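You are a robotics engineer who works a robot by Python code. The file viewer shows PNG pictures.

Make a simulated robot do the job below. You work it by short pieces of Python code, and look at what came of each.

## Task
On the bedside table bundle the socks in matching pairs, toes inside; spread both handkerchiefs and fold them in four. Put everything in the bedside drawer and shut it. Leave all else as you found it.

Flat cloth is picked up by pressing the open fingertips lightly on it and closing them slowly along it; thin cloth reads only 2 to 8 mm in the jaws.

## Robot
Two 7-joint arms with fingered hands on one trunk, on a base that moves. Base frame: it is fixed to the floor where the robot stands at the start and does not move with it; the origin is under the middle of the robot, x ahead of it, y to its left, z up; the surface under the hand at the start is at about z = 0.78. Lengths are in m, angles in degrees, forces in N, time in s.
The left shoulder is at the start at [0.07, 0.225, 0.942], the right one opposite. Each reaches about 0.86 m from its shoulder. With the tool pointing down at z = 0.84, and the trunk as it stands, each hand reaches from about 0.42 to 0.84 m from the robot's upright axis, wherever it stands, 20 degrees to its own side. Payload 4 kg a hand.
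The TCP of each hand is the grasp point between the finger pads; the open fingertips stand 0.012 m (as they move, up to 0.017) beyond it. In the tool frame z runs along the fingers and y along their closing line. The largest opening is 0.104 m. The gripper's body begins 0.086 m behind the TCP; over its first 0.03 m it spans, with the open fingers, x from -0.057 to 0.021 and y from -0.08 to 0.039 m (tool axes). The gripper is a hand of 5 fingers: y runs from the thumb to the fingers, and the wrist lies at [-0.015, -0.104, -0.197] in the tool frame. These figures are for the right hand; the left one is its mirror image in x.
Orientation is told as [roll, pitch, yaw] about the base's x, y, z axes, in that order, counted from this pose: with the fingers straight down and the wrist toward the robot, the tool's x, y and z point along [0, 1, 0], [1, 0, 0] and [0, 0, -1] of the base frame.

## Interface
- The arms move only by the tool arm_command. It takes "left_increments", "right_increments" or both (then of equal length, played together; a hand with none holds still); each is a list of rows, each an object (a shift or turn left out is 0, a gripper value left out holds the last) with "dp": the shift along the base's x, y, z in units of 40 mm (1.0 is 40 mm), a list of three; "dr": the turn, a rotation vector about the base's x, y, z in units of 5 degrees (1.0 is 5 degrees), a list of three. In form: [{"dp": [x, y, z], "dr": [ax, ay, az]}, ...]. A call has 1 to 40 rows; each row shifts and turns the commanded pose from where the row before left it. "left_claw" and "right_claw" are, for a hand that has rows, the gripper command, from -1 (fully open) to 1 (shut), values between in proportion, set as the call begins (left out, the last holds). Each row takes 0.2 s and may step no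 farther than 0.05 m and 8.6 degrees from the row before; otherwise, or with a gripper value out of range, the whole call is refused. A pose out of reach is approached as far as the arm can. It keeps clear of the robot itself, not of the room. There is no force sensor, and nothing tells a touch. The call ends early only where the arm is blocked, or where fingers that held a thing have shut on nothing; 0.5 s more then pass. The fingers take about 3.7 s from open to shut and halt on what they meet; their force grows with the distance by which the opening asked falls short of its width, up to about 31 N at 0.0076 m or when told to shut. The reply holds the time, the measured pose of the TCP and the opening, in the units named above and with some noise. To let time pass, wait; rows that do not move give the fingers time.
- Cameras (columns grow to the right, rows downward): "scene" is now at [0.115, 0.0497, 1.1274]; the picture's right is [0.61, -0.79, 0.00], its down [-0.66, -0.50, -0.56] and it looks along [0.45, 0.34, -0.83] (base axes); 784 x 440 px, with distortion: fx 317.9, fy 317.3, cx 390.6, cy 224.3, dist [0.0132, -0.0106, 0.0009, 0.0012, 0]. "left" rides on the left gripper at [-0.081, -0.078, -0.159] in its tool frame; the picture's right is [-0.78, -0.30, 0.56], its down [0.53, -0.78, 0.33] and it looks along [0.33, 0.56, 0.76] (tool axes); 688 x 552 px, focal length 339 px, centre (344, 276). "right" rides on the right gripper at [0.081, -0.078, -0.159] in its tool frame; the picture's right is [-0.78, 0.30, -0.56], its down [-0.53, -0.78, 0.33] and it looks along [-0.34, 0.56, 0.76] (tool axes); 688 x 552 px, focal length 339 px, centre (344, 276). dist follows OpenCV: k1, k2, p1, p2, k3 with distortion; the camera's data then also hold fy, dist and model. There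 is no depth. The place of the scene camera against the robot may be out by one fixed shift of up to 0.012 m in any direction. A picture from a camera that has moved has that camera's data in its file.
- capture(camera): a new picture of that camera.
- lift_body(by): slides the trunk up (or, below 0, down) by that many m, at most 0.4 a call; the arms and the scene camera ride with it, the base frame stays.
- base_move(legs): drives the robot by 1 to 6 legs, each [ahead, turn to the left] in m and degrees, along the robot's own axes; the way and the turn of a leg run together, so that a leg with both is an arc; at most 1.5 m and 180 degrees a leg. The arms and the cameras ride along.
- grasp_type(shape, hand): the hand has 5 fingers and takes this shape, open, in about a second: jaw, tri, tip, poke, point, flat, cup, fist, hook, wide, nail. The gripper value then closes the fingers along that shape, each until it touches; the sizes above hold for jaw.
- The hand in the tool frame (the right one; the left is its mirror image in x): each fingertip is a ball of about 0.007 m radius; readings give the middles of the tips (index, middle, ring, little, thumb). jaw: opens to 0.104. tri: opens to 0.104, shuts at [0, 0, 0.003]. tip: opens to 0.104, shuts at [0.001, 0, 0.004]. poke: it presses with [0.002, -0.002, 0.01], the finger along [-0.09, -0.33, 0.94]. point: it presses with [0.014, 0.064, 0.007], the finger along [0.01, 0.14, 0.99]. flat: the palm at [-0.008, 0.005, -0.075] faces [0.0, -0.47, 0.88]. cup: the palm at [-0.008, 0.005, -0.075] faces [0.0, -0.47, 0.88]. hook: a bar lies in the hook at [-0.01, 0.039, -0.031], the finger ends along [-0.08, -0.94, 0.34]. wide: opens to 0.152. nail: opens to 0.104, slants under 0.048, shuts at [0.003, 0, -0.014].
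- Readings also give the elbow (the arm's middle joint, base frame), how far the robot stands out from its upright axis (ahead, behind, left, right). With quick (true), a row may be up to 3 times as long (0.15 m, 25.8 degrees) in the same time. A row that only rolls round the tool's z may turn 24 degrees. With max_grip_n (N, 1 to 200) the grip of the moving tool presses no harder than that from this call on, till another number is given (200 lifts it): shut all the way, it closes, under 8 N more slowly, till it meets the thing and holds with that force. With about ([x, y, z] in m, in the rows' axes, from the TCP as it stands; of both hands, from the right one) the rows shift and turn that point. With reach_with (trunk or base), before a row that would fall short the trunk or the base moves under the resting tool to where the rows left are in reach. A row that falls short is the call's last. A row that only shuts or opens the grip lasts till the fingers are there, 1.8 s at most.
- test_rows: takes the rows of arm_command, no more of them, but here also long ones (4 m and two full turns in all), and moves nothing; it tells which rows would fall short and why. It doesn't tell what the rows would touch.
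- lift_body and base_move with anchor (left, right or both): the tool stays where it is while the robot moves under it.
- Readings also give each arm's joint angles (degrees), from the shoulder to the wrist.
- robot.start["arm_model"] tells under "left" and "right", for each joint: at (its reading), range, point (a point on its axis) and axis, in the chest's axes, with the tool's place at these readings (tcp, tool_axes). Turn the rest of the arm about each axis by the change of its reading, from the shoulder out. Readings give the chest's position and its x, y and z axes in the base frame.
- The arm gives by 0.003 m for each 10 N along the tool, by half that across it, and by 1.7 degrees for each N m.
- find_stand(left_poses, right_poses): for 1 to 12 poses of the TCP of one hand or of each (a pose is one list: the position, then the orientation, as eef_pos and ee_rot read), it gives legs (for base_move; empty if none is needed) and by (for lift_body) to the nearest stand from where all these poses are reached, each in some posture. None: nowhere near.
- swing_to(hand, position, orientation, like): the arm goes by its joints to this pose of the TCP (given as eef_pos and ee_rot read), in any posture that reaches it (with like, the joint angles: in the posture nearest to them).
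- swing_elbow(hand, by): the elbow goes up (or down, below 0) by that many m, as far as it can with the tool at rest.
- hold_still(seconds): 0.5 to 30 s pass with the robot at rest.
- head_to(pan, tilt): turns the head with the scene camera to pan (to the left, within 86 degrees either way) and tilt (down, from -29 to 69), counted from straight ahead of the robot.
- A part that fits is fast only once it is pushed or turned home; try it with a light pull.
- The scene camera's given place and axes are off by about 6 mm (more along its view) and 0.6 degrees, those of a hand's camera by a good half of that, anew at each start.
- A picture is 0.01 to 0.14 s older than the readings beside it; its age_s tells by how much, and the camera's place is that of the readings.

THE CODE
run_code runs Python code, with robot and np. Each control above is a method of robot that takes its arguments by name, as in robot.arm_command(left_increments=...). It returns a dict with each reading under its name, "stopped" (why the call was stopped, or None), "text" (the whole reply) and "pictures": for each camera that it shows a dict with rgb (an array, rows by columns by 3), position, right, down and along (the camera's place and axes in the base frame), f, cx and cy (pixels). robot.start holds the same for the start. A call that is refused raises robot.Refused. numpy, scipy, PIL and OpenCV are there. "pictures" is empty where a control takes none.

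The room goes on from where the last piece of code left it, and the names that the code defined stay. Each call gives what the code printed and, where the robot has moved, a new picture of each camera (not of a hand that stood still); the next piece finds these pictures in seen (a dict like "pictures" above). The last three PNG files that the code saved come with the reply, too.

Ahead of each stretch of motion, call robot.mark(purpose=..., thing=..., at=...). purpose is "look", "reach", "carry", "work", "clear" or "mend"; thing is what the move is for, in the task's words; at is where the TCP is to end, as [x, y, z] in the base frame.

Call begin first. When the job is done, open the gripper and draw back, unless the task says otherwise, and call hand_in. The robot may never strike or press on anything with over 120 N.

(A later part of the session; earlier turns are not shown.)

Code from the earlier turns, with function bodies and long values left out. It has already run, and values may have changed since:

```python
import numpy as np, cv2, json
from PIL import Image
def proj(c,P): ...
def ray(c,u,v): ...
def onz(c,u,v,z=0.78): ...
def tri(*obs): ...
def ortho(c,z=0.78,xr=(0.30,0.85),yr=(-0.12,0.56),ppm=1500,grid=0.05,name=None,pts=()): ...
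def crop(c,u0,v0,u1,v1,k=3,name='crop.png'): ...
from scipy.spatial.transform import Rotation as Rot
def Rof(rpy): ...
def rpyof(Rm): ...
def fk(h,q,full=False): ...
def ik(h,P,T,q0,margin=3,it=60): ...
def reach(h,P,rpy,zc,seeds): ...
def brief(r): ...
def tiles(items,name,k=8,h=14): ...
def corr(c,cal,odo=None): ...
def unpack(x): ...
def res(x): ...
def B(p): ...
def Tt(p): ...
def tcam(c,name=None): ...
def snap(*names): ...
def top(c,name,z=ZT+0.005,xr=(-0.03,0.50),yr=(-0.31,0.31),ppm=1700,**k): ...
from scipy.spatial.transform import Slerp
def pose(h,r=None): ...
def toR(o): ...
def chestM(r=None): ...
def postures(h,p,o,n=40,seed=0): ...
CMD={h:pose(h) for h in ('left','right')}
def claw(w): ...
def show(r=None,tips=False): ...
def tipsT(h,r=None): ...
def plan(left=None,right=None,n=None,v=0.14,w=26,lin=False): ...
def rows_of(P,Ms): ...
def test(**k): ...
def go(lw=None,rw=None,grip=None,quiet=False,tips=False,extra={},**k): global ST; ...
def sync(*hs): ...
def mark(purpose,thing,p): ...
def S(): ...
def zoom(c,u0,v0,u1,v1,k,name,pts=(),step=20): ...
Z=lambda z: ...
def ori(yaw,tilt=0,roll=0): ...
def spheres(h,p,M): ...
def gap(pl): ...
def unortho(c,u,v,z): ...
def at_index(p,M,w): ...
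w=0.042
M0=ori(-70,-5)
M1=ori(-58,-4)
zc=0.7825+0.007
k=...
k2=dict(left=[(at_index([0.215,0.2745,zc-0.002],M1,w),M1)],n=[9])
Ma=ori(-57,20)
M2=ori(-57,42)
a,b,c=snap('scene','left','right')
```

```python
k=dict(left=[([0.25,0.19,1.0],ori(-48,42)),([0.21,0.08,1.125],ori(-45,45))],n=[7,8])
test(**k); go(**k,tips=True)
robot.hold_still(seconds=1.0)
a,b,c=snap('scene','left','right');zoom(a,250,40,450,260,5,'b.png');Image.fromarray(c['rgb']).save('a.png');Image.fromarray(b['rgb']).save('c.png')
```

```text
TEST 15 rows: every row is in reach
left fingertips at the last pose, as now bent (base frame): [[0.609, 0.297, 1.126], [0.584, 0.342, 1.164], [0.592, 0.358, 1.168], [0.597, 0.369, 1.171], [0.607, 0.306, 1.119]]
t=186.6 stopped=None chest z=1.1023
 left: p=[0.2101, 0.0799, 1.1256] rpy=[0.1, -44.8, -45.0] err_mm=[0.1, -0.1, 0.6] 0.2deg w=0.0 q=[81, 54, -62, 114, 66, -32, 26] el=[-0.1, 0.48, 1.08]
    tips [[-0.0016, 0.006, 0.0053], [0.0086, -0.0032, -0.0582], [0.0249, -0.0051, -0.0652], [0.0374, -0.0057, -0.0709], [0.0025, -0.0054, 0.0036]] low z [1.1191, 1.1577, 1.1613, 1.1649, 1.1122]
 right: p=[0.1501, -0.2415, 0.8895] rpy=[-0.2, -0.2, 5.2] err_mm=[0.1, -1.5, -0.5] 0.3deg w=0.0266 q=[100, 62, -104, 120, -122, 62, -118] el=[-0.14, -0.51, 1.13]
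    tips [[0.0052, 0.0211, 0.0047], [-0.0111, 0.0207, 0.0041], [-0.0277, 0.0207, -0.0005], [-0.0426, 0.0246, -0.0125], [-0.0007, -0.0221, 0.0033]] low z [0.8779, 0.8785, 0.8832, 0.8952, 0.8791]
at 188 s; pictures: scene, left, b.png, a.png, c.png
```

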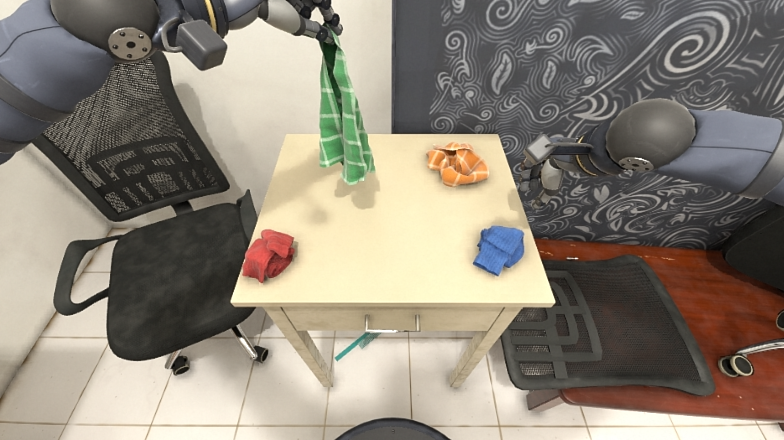

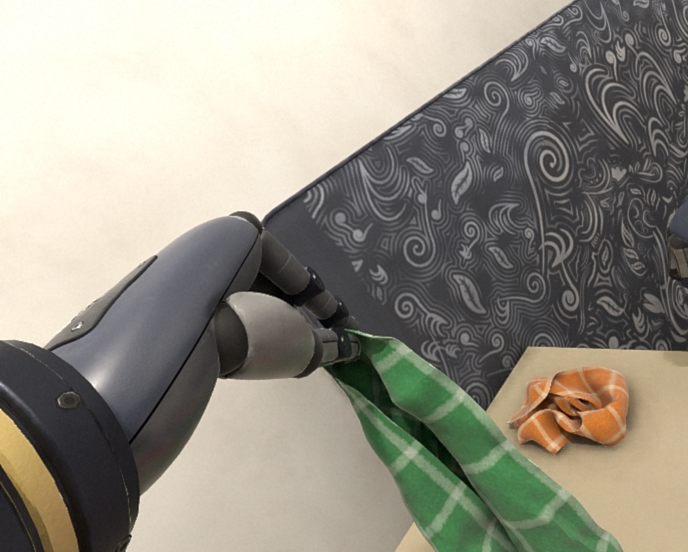

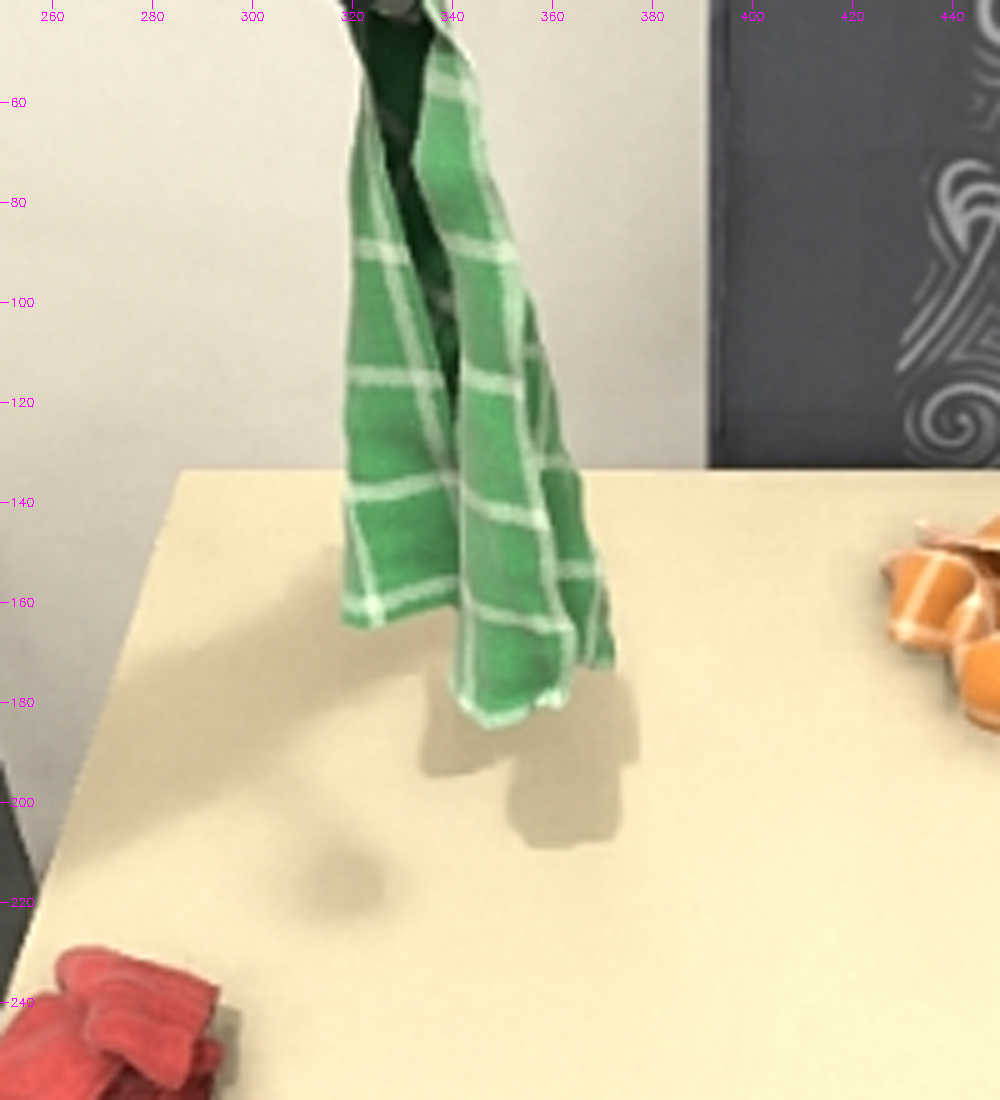

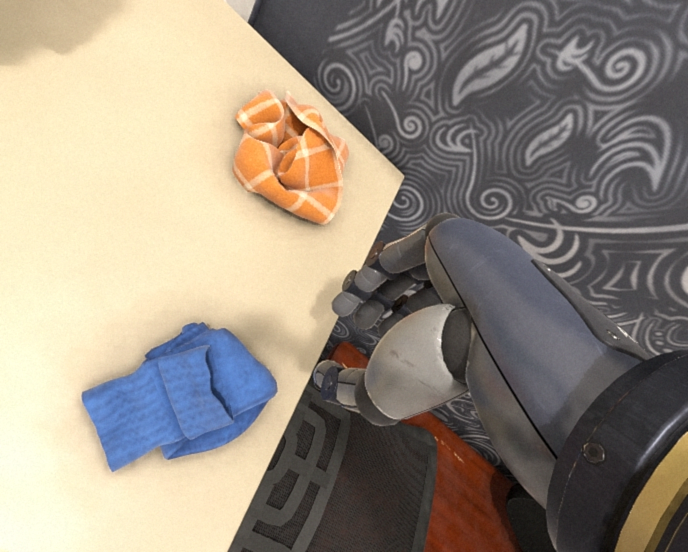

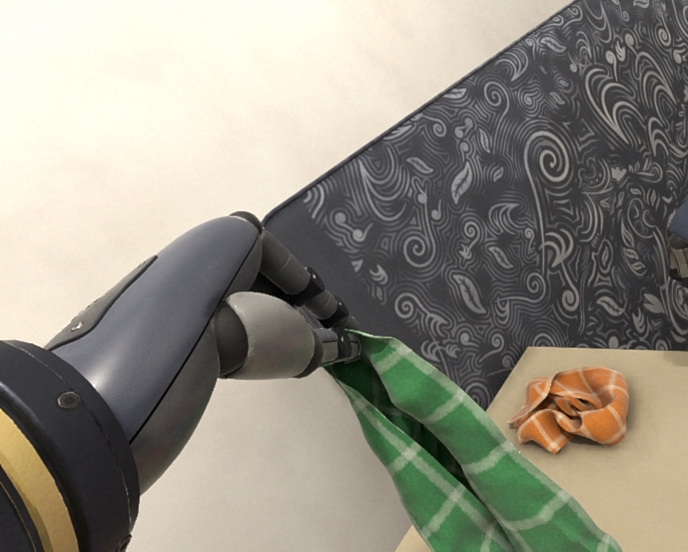

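```python
o_,d_=ray(a,361,180); ts=np.linspace(0.3,0.9,601); Pp=o_+ts[:,None]*d_; dist=np.linalg.norm(Pp-[0.21,0.078,1.118],axis=1)
print([(Pp[i].round(3),dist[i].round(3)) for i in range(200,360,20)])
Mr=ori(0,0,68)
k=dict(right=[([0.165,-0.17,0.895],ori(2,0,30)),([0.175,-0.075,0.915],Mr)],n=[6,8])
test(right=k['right']+[([0.18,0.035,0.91],Mr),([0.19,-0.06,0.97],ori(5,15,40)),([0.2,-0.11,1.06],ori(15,30,5))],n=[6,8,5,8,8]); print(gap(plan(**k)))
```

```text
[(array([0.125, 0.05 , 0.946]), np.float64(0.194)), (array([0.139, 0.051, 0.932]), np.float64(0.2)), (array([0.153, 0.053, 0.919]), np.float64(0.209)), (array([0.168, 0.055, 0.905]), np.float64(0.219)), (array([0.182, 0.057, 0.891]), np.float64(0.23)), (array([0.196, 0.058, 0.877]), np.float64(0.242)), (array([0.21 , 0.06 , 0.863]), np.float64(0.256)), (array([0.225, 0.062, 0.849]), np.float64(0.27))]
TEST 35 rows: every row is in reach
right fingertips at the last pose, as now bent (base frame): [[0.602, 0.125, 1.067], [0.606, 0.108, 1.066], [0.608, 0.091, 1.068], [0.608, 0.076, 1.079], [0.566, 0.111, 1.046]]
[0.246 0.245 0.244 0.243 0.244 0.246 0.248 0.251 0.254 0.257 0.255 0.246
 0.237 0.231 0.229]
at 190 s; pictures: scene
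```

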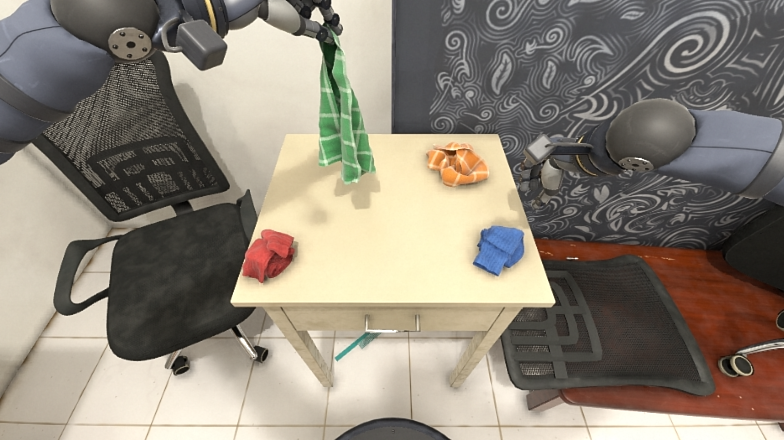

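```python
mark('reach','second corner of the green handkerchief',[0.175,0.065,0.91])
ST=robot.grasp_type(shape='tip',hand='right')
k=dict(right=[([0.16,-0.16,0.897],ori(2,0,30)),([0.172,-0.045,0.915],Mr)],n=[6,8])
go(**k,rw=0.036,tips=True)
a,b,c=snap('scene','left','right');zoom(a,290,100,440,220,7,'b.png');zoom(c,180,150,480,450,3,'a.png');
```

```text
t=194.1 stopped=None chest z=1.1023
 left: p=[0.2101, 0.08, 1.1254] rpy=[0.1, -44.8, -45.1] err_mm=[0.1, 0.0, 0.4] 0.2deg w=0.0 q=[81, 54, -62, 114, 67, -32, 25] el=[-0.1, 0.48, 1.08]
    tips [[-0.0016, 0.006, 0.0053], [0.0086, -0.0032, -0.0582], [0.0249, -0.0051, -0.0652], [0.0374, -0.0057, -0.0709], [0.0025, -0.0054, 0.0036]] low z [1.1189, 1.1575, 1.1611, 1.1647, 1.112]
 right: p=[0.1721, -0.0461, 0.915] rpy=[67.9, 0.2, 0.3] err_mm=[0.1, -1.1, -0.0] 0.4deg w=0.035 q=[64, 54, -80, 111, -133, 13, -78] el=[-0.12, -0.48, 1.01]
    tips [[0.0003, 0.0254, 0.004], [-0.0091, -0.0033, -0.0469], [-0.0251, -0.0068, -0.055], [-0.0368, -0.0078, -0.0603], [-0.0007, -0.026, 0.0035]] low z [0.9067, 0.9172, 0.9055, 0.8966, 0.9061]
at 194 s; pictures: scene, right, b.png, a.png
```

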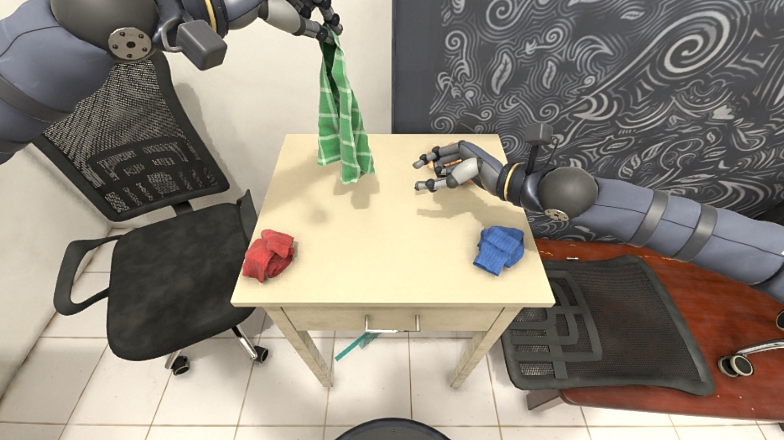

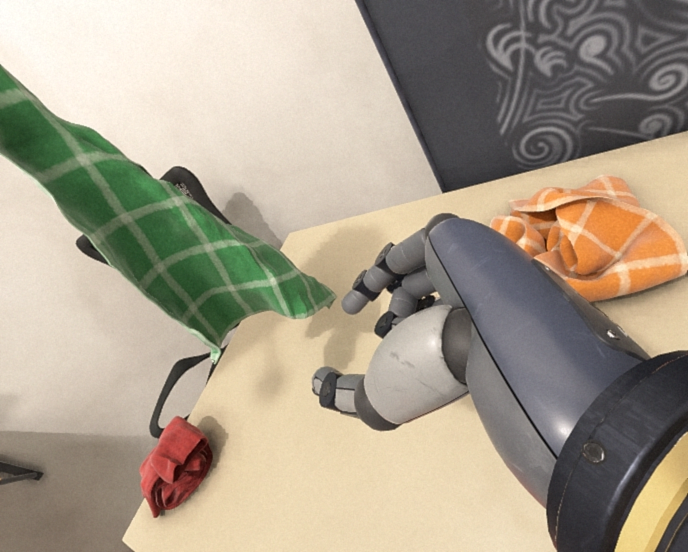

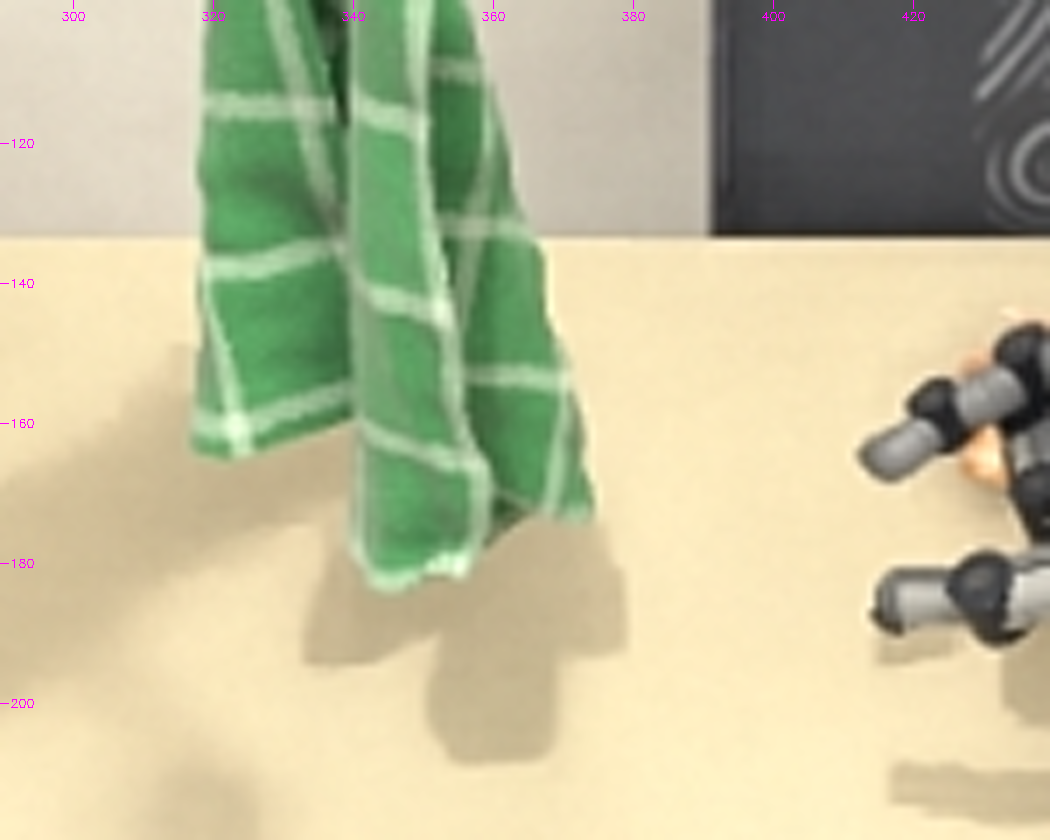

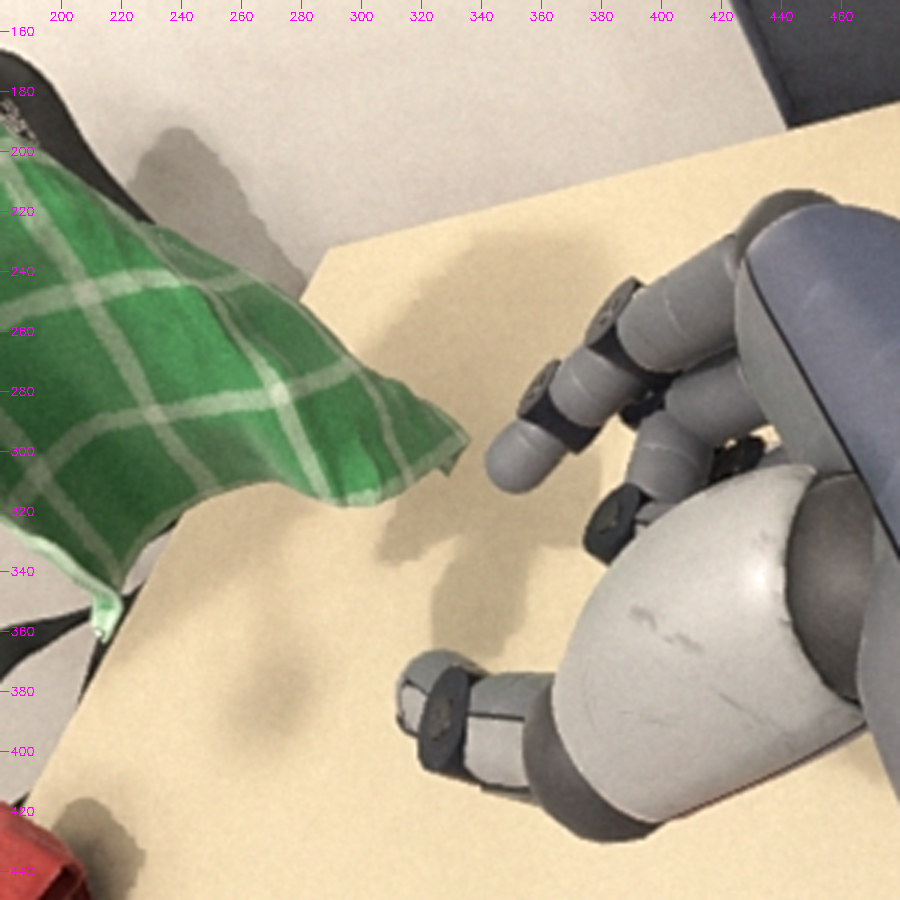

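```python
a,c=snap('scene','right')
zoom(a,325,130,385,195,14,'b.png',step=10);zoom(c,130,270,270,380,7,'a.png',step=10);
```

```text
at 194 s; pictures: b.png, a.png
```

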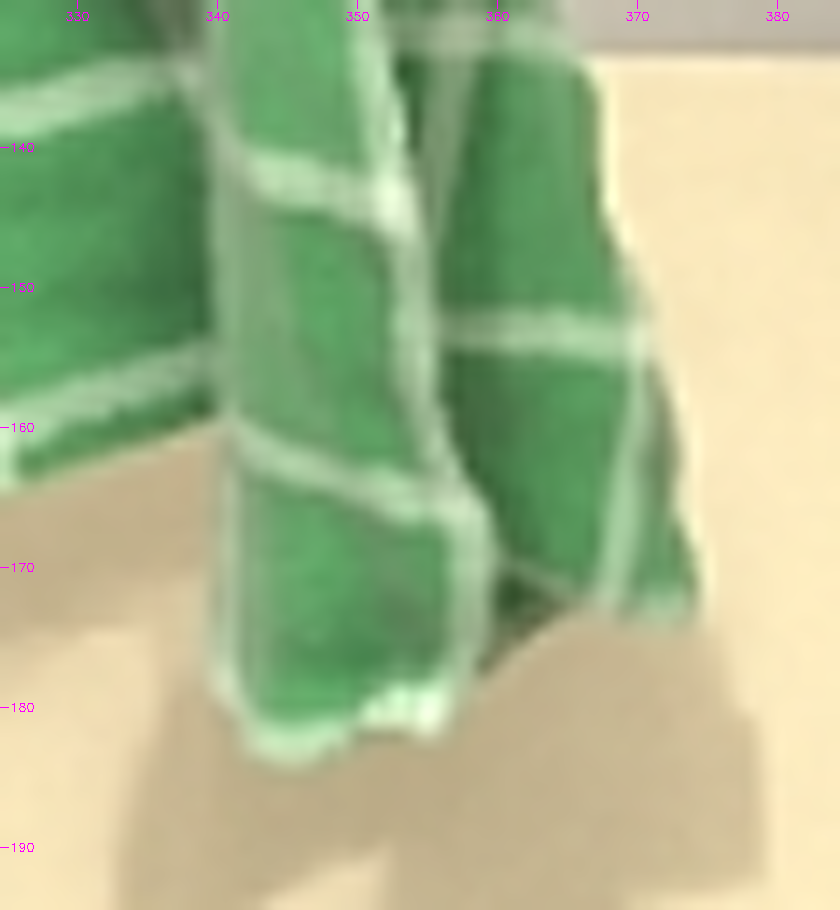

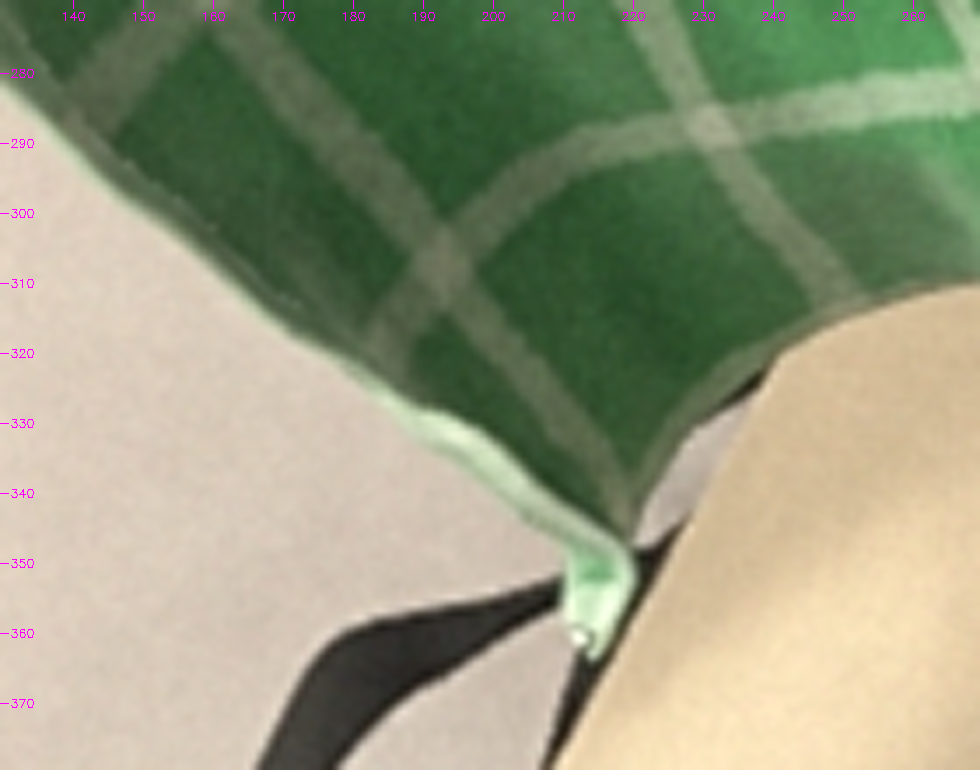

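```python
G={'A':((355,180),(213,361)),'e10':((357,165.5),(183,324)),'e20':((352.5,144),(140,290)),'e01':((340.5,177),(219,343)),'e11':((341,160.5),(193,307)),'far':((370,153),(273,281)),'D':((373,173),(330,300))}
for k_,(p,q) in G.items(): print(k_,*[np.round(x,4) for x in tri((a,*p),(c,*q))])
```

```text
A [0.1527 0.063  0.9182] [0.0006 0.0006]
e10 [0.1586 0.0582 0.9508] [0.0037 0.0037]
e20 [0.164  0.0621 0.986 ] [0.0012 0.0012]
e01 [0.1743 0.091  0.9048] [0.0004 0.0004]
e11 [0.1827 0.0873 0.9393] [0.0029 0.0029]
far [0.2218 0.0407 0.9191] [0.0003 0.0003]
D [0.2473 0.0395 0.851 ] [0.0031 0.0031]
at 194 s; pictures: none, as the robot has not moved
```

```python
Mr=ori(-24,0,70)
k=dict(right=[([0.149,0.028,0.94],Mr),([0.164,0.069,0.927],Mr)],n=[6,4]); test(**k); print(gap(plan(**k)))
go(**k,rw=0.032,tips=True)
a,c=snap('scene','right');zoom(a,315,120,415,205,9,'b.png',step=10);zoom(c,230,240,430,440,5,'a.png');
```

```text
TEST 10 rows: right hand would fall short: row 5, 6, 7, 8, 9, 10 (row 5: joint 5 at its end (1 is at the shoulder); short by 0.013 m and 3.0 degrees; another posture of the arm reaches the last pose; with reach_with the robot looks for a place from which the rows are in reach)
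right fingertips at the last pose, as now bent (base frame): [[0.583, 0.287, 0.925], [0.533, 0.256, 0.934], [0.525, 0.246, 0.922], [0.519, 0.237, 0.913], [0.537, 0.31, 0.925]]
[0.212 0.206 0.197 0.187 0.178 0.169 0.162 0.157 0.149 0.142 0.14 ]
t=195.8 stopped=None chest z=1.1019
 left: p=[0.2101, 0.0798, 1.1251] rpy=[0.1, -44.8, -45.1] err_mm=[0.1, -0.2, 0.1] 0.2deg w=0.0 q=[81, 54, -62, 114, 67, -32, 25] el=[-0.1, 0.48, 1.08]
    tips [[-0.0016, 0.006, 0.0053], [0.0086, -0.0032, -0.0582], [0.0249, -0.0051, -0.0652], [0.0374, -0.0057, -0.0709], [0.0025, -0.0054, 0.0036]] low z [1.1186, 1.1572, 1.1608, 1.1644, 1.1117]
 right: p=[0.1527, 0.0015, 0.9347] rpy=[69.6, 0.1, -19.3] err_mm=[-11.3, -67.5, 7.7] 4.7deg w=0.0347 q=[14, 9, -23, 126, -164, 60, -101] el=[-0.21, -0.27, 0.79]
    tips [[0.0007, 0.0234, 0.0037], [-0.0091, -0.0033, -0.0469], [-0.0251, -0.0068, -0.055], [-0.0358, -0.0075, -0.0615], [-0.0004, -0.0237, 0.0034]] low z [0.927, 0.9355, 0.9234, 0.9156, 0.9262]
at 196 s; pictures: scene, right, b.png, a.png
```

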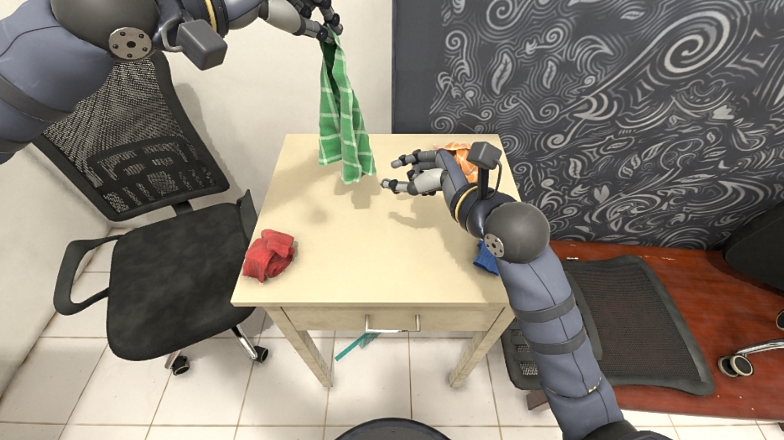

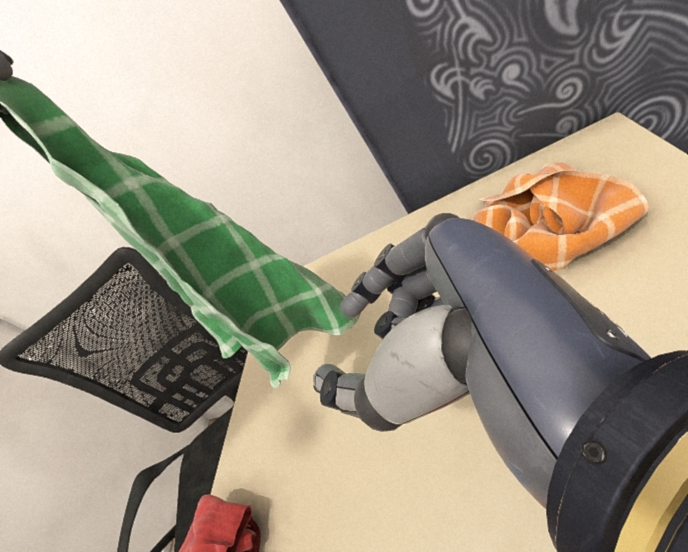

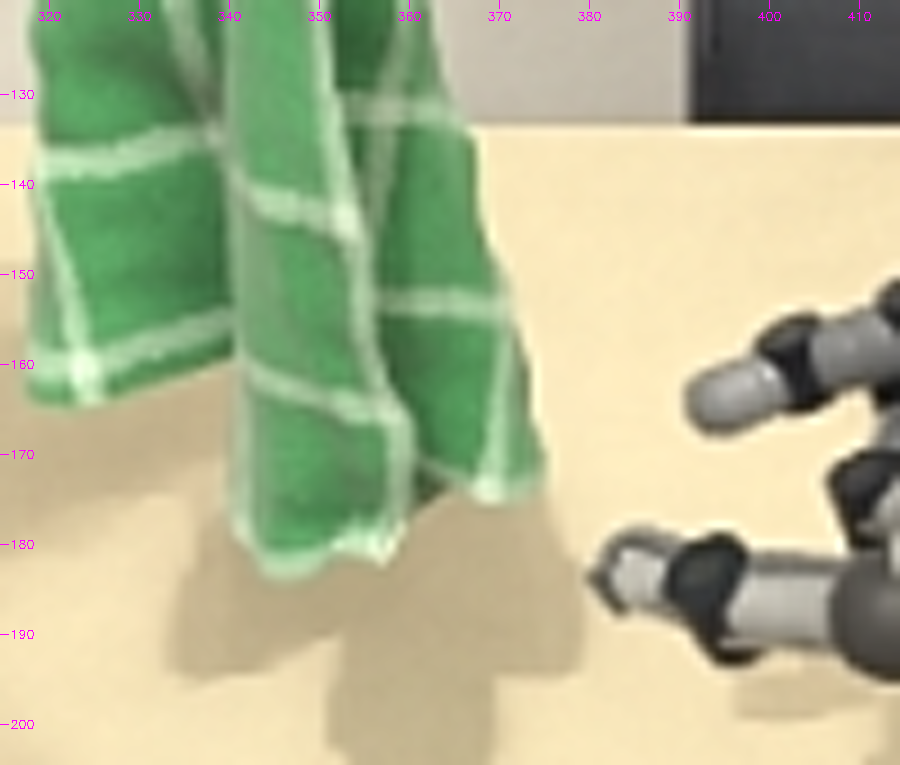

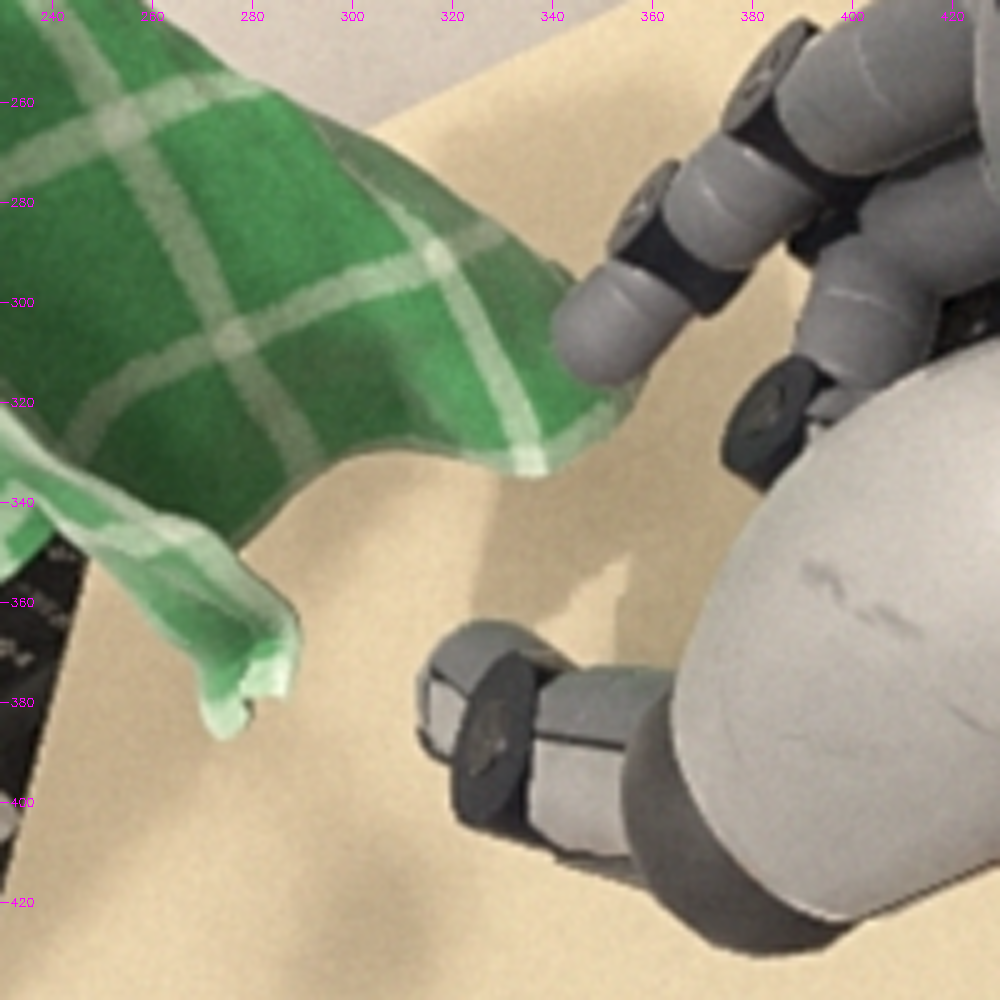

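```python
sync('right')
_go=go
def ok(**k):
    pl=plan(**{a:b for a,b in k.items() if a in('left','right','n','v','w','lin')})
    r=robot.test_rows(**{h+'_increments':rows_of(*x) for h,x in pl.items()})
    return r['text'].startswith('every row is in reach'),r['text'].split('\n')[0],gap(pl).min()
def go(force=False,**k):
    g,t,m=ok(**k)
    if (not g or m<0.005) and not force: raise RuntimeError('not moved: %s; hand gap %.3f'%(t,m))
    return _go(**k)
for yaw,tilt,roll in [(-19,0,70),(-10,0,70),(-10,0,50),(-20,0,50),(0,0,60),(-20,-15,60),(-10,-15,60),(-15,10,60)]:
    Mx=ori(yaw,tilt,roll); p=np.array([0.165,0.069,0.927])
    print(yaw,tilt,roll,ok(right=[(p-0.04*Mx[:,2],Mx),(p,Mx)],n=[5,4]))
```

```text
-19 0 70 (False, 'right hand would fall short: row 3, 4, 5, 6, 7, 8 (row 3: joint 5 at its end (1 is at the shoulder); short by 0.005 m and 0.0 degrees; another posture of the arm reaches the last pose; with reach_with the robot looks for a place from which the rows are in reach)', np.float64(0.15))
-10 0 70 (True, 'every row is in reach', np.float64(0.15))
-10 0 50 (True, 'every row is in reach', np.float64(0.098))
-20 0 50 (False, 'right hand would fall short: row 1, 2, 3, 4, 5, 6, 7, 8 (row 1: joint 5 at its end (1 is at the shoulder); short by 0.004 m and 2.0 degrees; another posture of the arm reaches the last pose; with reach_with the robot looks for a place from which the rows are in reach)', np.float64(0.089))
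0 0 60 (True, 'every row is in reach', np.float64(0.128))
-20 -15 60 (True, 'every row is in reach', np.float64(0.104))
-10 -15 60 (True, 'every row is in reach', np.float64(0.1))
-15 10 60 (False, 'right hand would fall short: row 2, 3, 4, 5, 6, 7, 8 (row 2: joint 5 at its end (1 is at the shoulder); short by 0.006 m and 3.0 degrees; another posture of the arm reaches the last pose; with reach_with the robot looks for a place from which the rows are in reach)', np.float64(0.128))
at 196 s; pictures: scene
```

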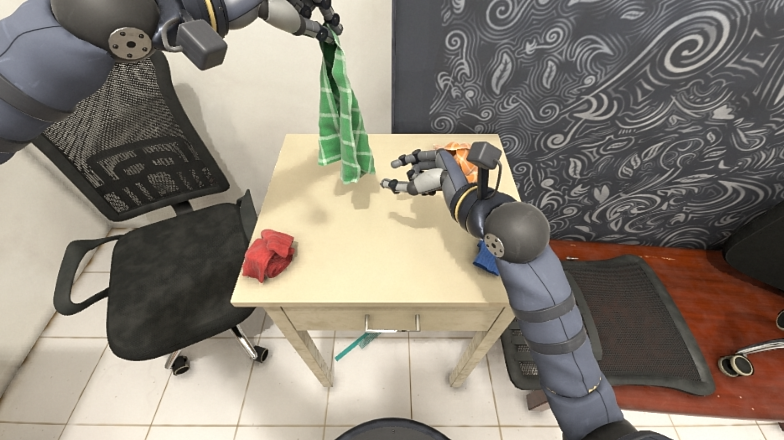

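```python
Mr=ori(-12,-9,66); p=np.array([0.1645,0.068,0.927])
go(right=[(p-0.04*Mr[:,2],Mr),(p,Mr)],n=[4,4],tips=True)
a,c=snap('scene','right');zoom(a,315,120,415,205,9,'b.png',step=10);zoom(c,230,240,430,440,5,'a.png');
```

```text
t=198.3 stopped=None chest z=1.1023
 left: p=[0.2101, 0.0798, 1.1253] rpy=[0.1, -44.8, -45.1] err_mm=[0.1, -0.2, 0.3] 0.2deg w=0.0 q=[81, 54, -62, 114, 67, -32, 25] el=[-0.1, 0.48, 1.08]
    tips [[-0.0016, 0.006, 0.0053], [0.0086, -0.0032, -0.0582], [0.0249, -0.0051, -0.0652], [0.0374, -0.0057, -0.0709], [0.0025, -0.0054, 0.0036]] low z [1.1188, 1.1574, 1.161, 1.1646, 1.1119]
 right: p=[0.1645, 0.0694, 0.9271] rpy=[66.0, 8.9, -11.8] err_mm=[-0.0, 1.4, 0.1] 0.2deg w=0.0347 q=[31, 14, -39, 115, -156, 63, -86] el=[-0.12, -0.3, 0.83]
    tips [[0.0007, 0.0234, 0.0037], [-0.0091, -0.0033, -0.0469], [-0.0251, -0.0068, -0.055], [-0.0358, -0.0075, -0.0615], [-0.0004, -0.0237, 0.0034]] low z [0.9156, 0.9312, 0.9206, 0.9137, 0.922]
at 198 s; pictures: scene, right, b.png, a.png
```

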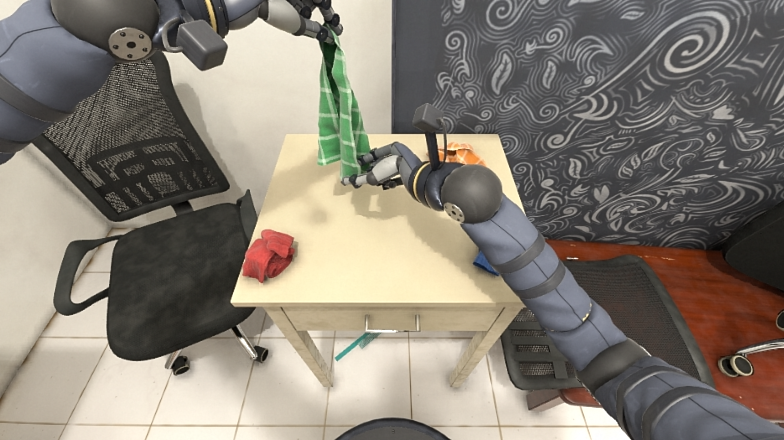

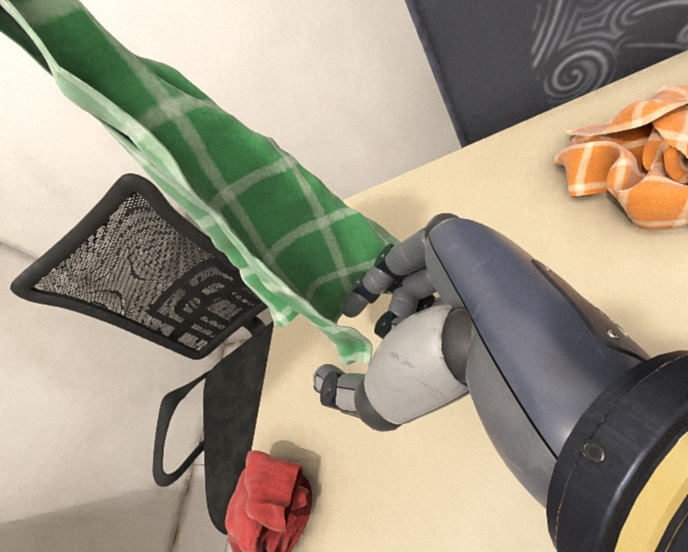

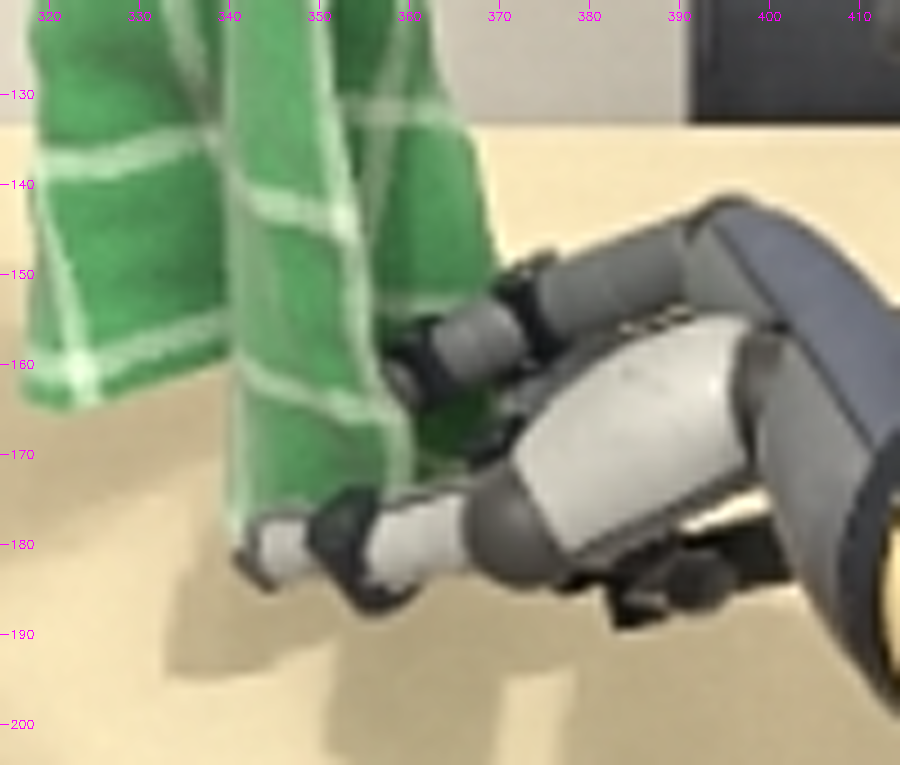

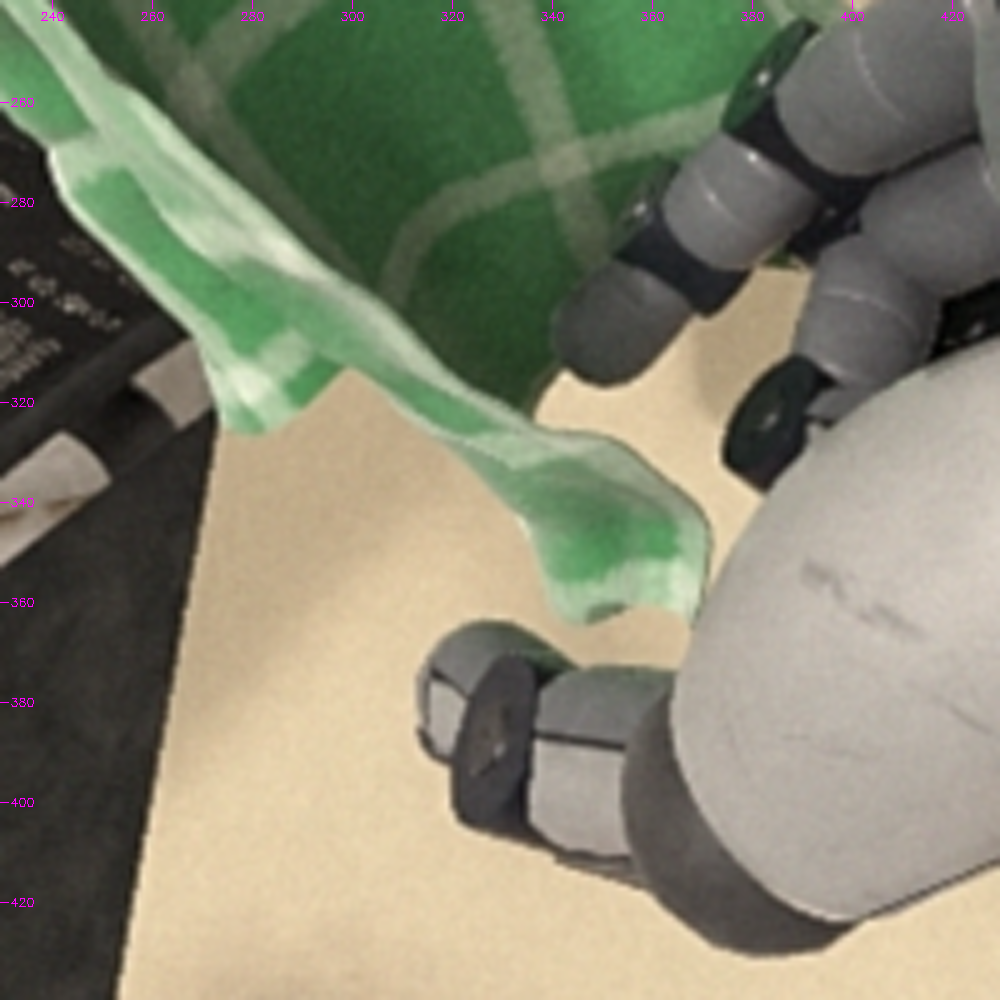

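```python
go(right=[(p+[-0.002,0,0],None)],n=7,rw=0,grip=12,tips=True)
a,c=snap('scene','right');zoom(c,230,240,430,440,5,'a.png');
def tipc(h): 
    t=tipsT(h); return (t[0]+t[4])/2
print(tipc('left'),tipc('right'),np.linalg.norm(tipc('left')-tipc('right')))
def arcs(Rend,Lend,cen=(0.15,0.01,1.05),half=0.1):
    l0,r0=CMD['left'][0],CMD['right'][0]; c0=(l0+r0)/2; d0=(l0-r0)/np.linalg.norm(l0-r0)
    Lw,Rw=[],[]
    sl=Slerp([0,1],Rot.from_matrix([CMD['left'][1],Lend]));sr=Slerp([0,1],Rot.from_matrix([CMD['right'][1],Rend]))
    for t in (1/3,2/3,1):
        d=(1-t)*d0+t*np.array([0,1,0]);d/=np.linalg.norm(d);cc=(1-t)*c0+t*np.array(cen)
        Lw.append((cc+half*d,sl(t).as_matrix()));Rw.append((cc-half*d,sr(t).as_matrix()))
    return Lw,Rw
for ry,rt,rr in [(20,25,15),(10,20,20),(30,30,10),(0,10,20),(35,40,0)]:
    Lw,Rw=arcs(ori(ry,rt,rr),ori(-35,35,0))
    print(ry,rt,rr,ok(left=Lw,right=Rw,n=[6,6,6]))
```

```text
t=202.1 stopped=None chest z=1.1023
 left: p=[0.2102, 0.0799, 1.1251] rpy=[0.1, -44.8, -45.1] err_mm=[0.2, -0.1, 0.1] 0.2deg w=0.0 q=[81, 54, -62, 114, 67, -32, 25] el=[-0.1, 0.48, 1.08]
    tips [[-0.0016, 0.006, 0.0053], [0.0086, -0.0032, -0.0582], [0.0249, -0.0051, -0.0652], [0.0374, -0.0057, -0.0709], [0.0025, -0.0054, 0.0036]] low z [1.1186, 1.1572, 1.1608, 1.1644, 1.1117]
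 right: p=[0.1629, 0.0684, 0.9268] rpy=[66.0, 8.9, -11.8] err_mm=[0.4, 0.4, -0.2] 0.2deg w=0.0 q=[31, 14, -39, 116, -156, 63, -86] el=[-0.12, -0.3, 0.83]
    tips [[0.002, 0.0021, 0.0036], [-0.0086, -0.0016, -0.0595], [-0.0252, -0.005, -0.0653], [-0.0374, -0.0049, -0.0711], [-0.0015, -0.0098, 0.004]] low z [0.9198, 0.9362, 0.9241, 0.9154, 0.9184]
[0.2129163  0.07789596 1.12215436] [0.15966876 0.07269237 0.92609428] 0.20322876833787962
20 25 15 (True, 'every row is in reach', np.float64(0.131))
10 20 20 (True, 'every row is in reach', np.float64(0.131))
30 30 10 (True, 'every row is in reach', np.float64(0.131))
0 10 20 (True, 'every row is in reach', np.float64(0.131))
35 40 0 (True, 'every row is in reach', np.float64(0.131))
at 202 s; pictures: scene, right, a.png
```

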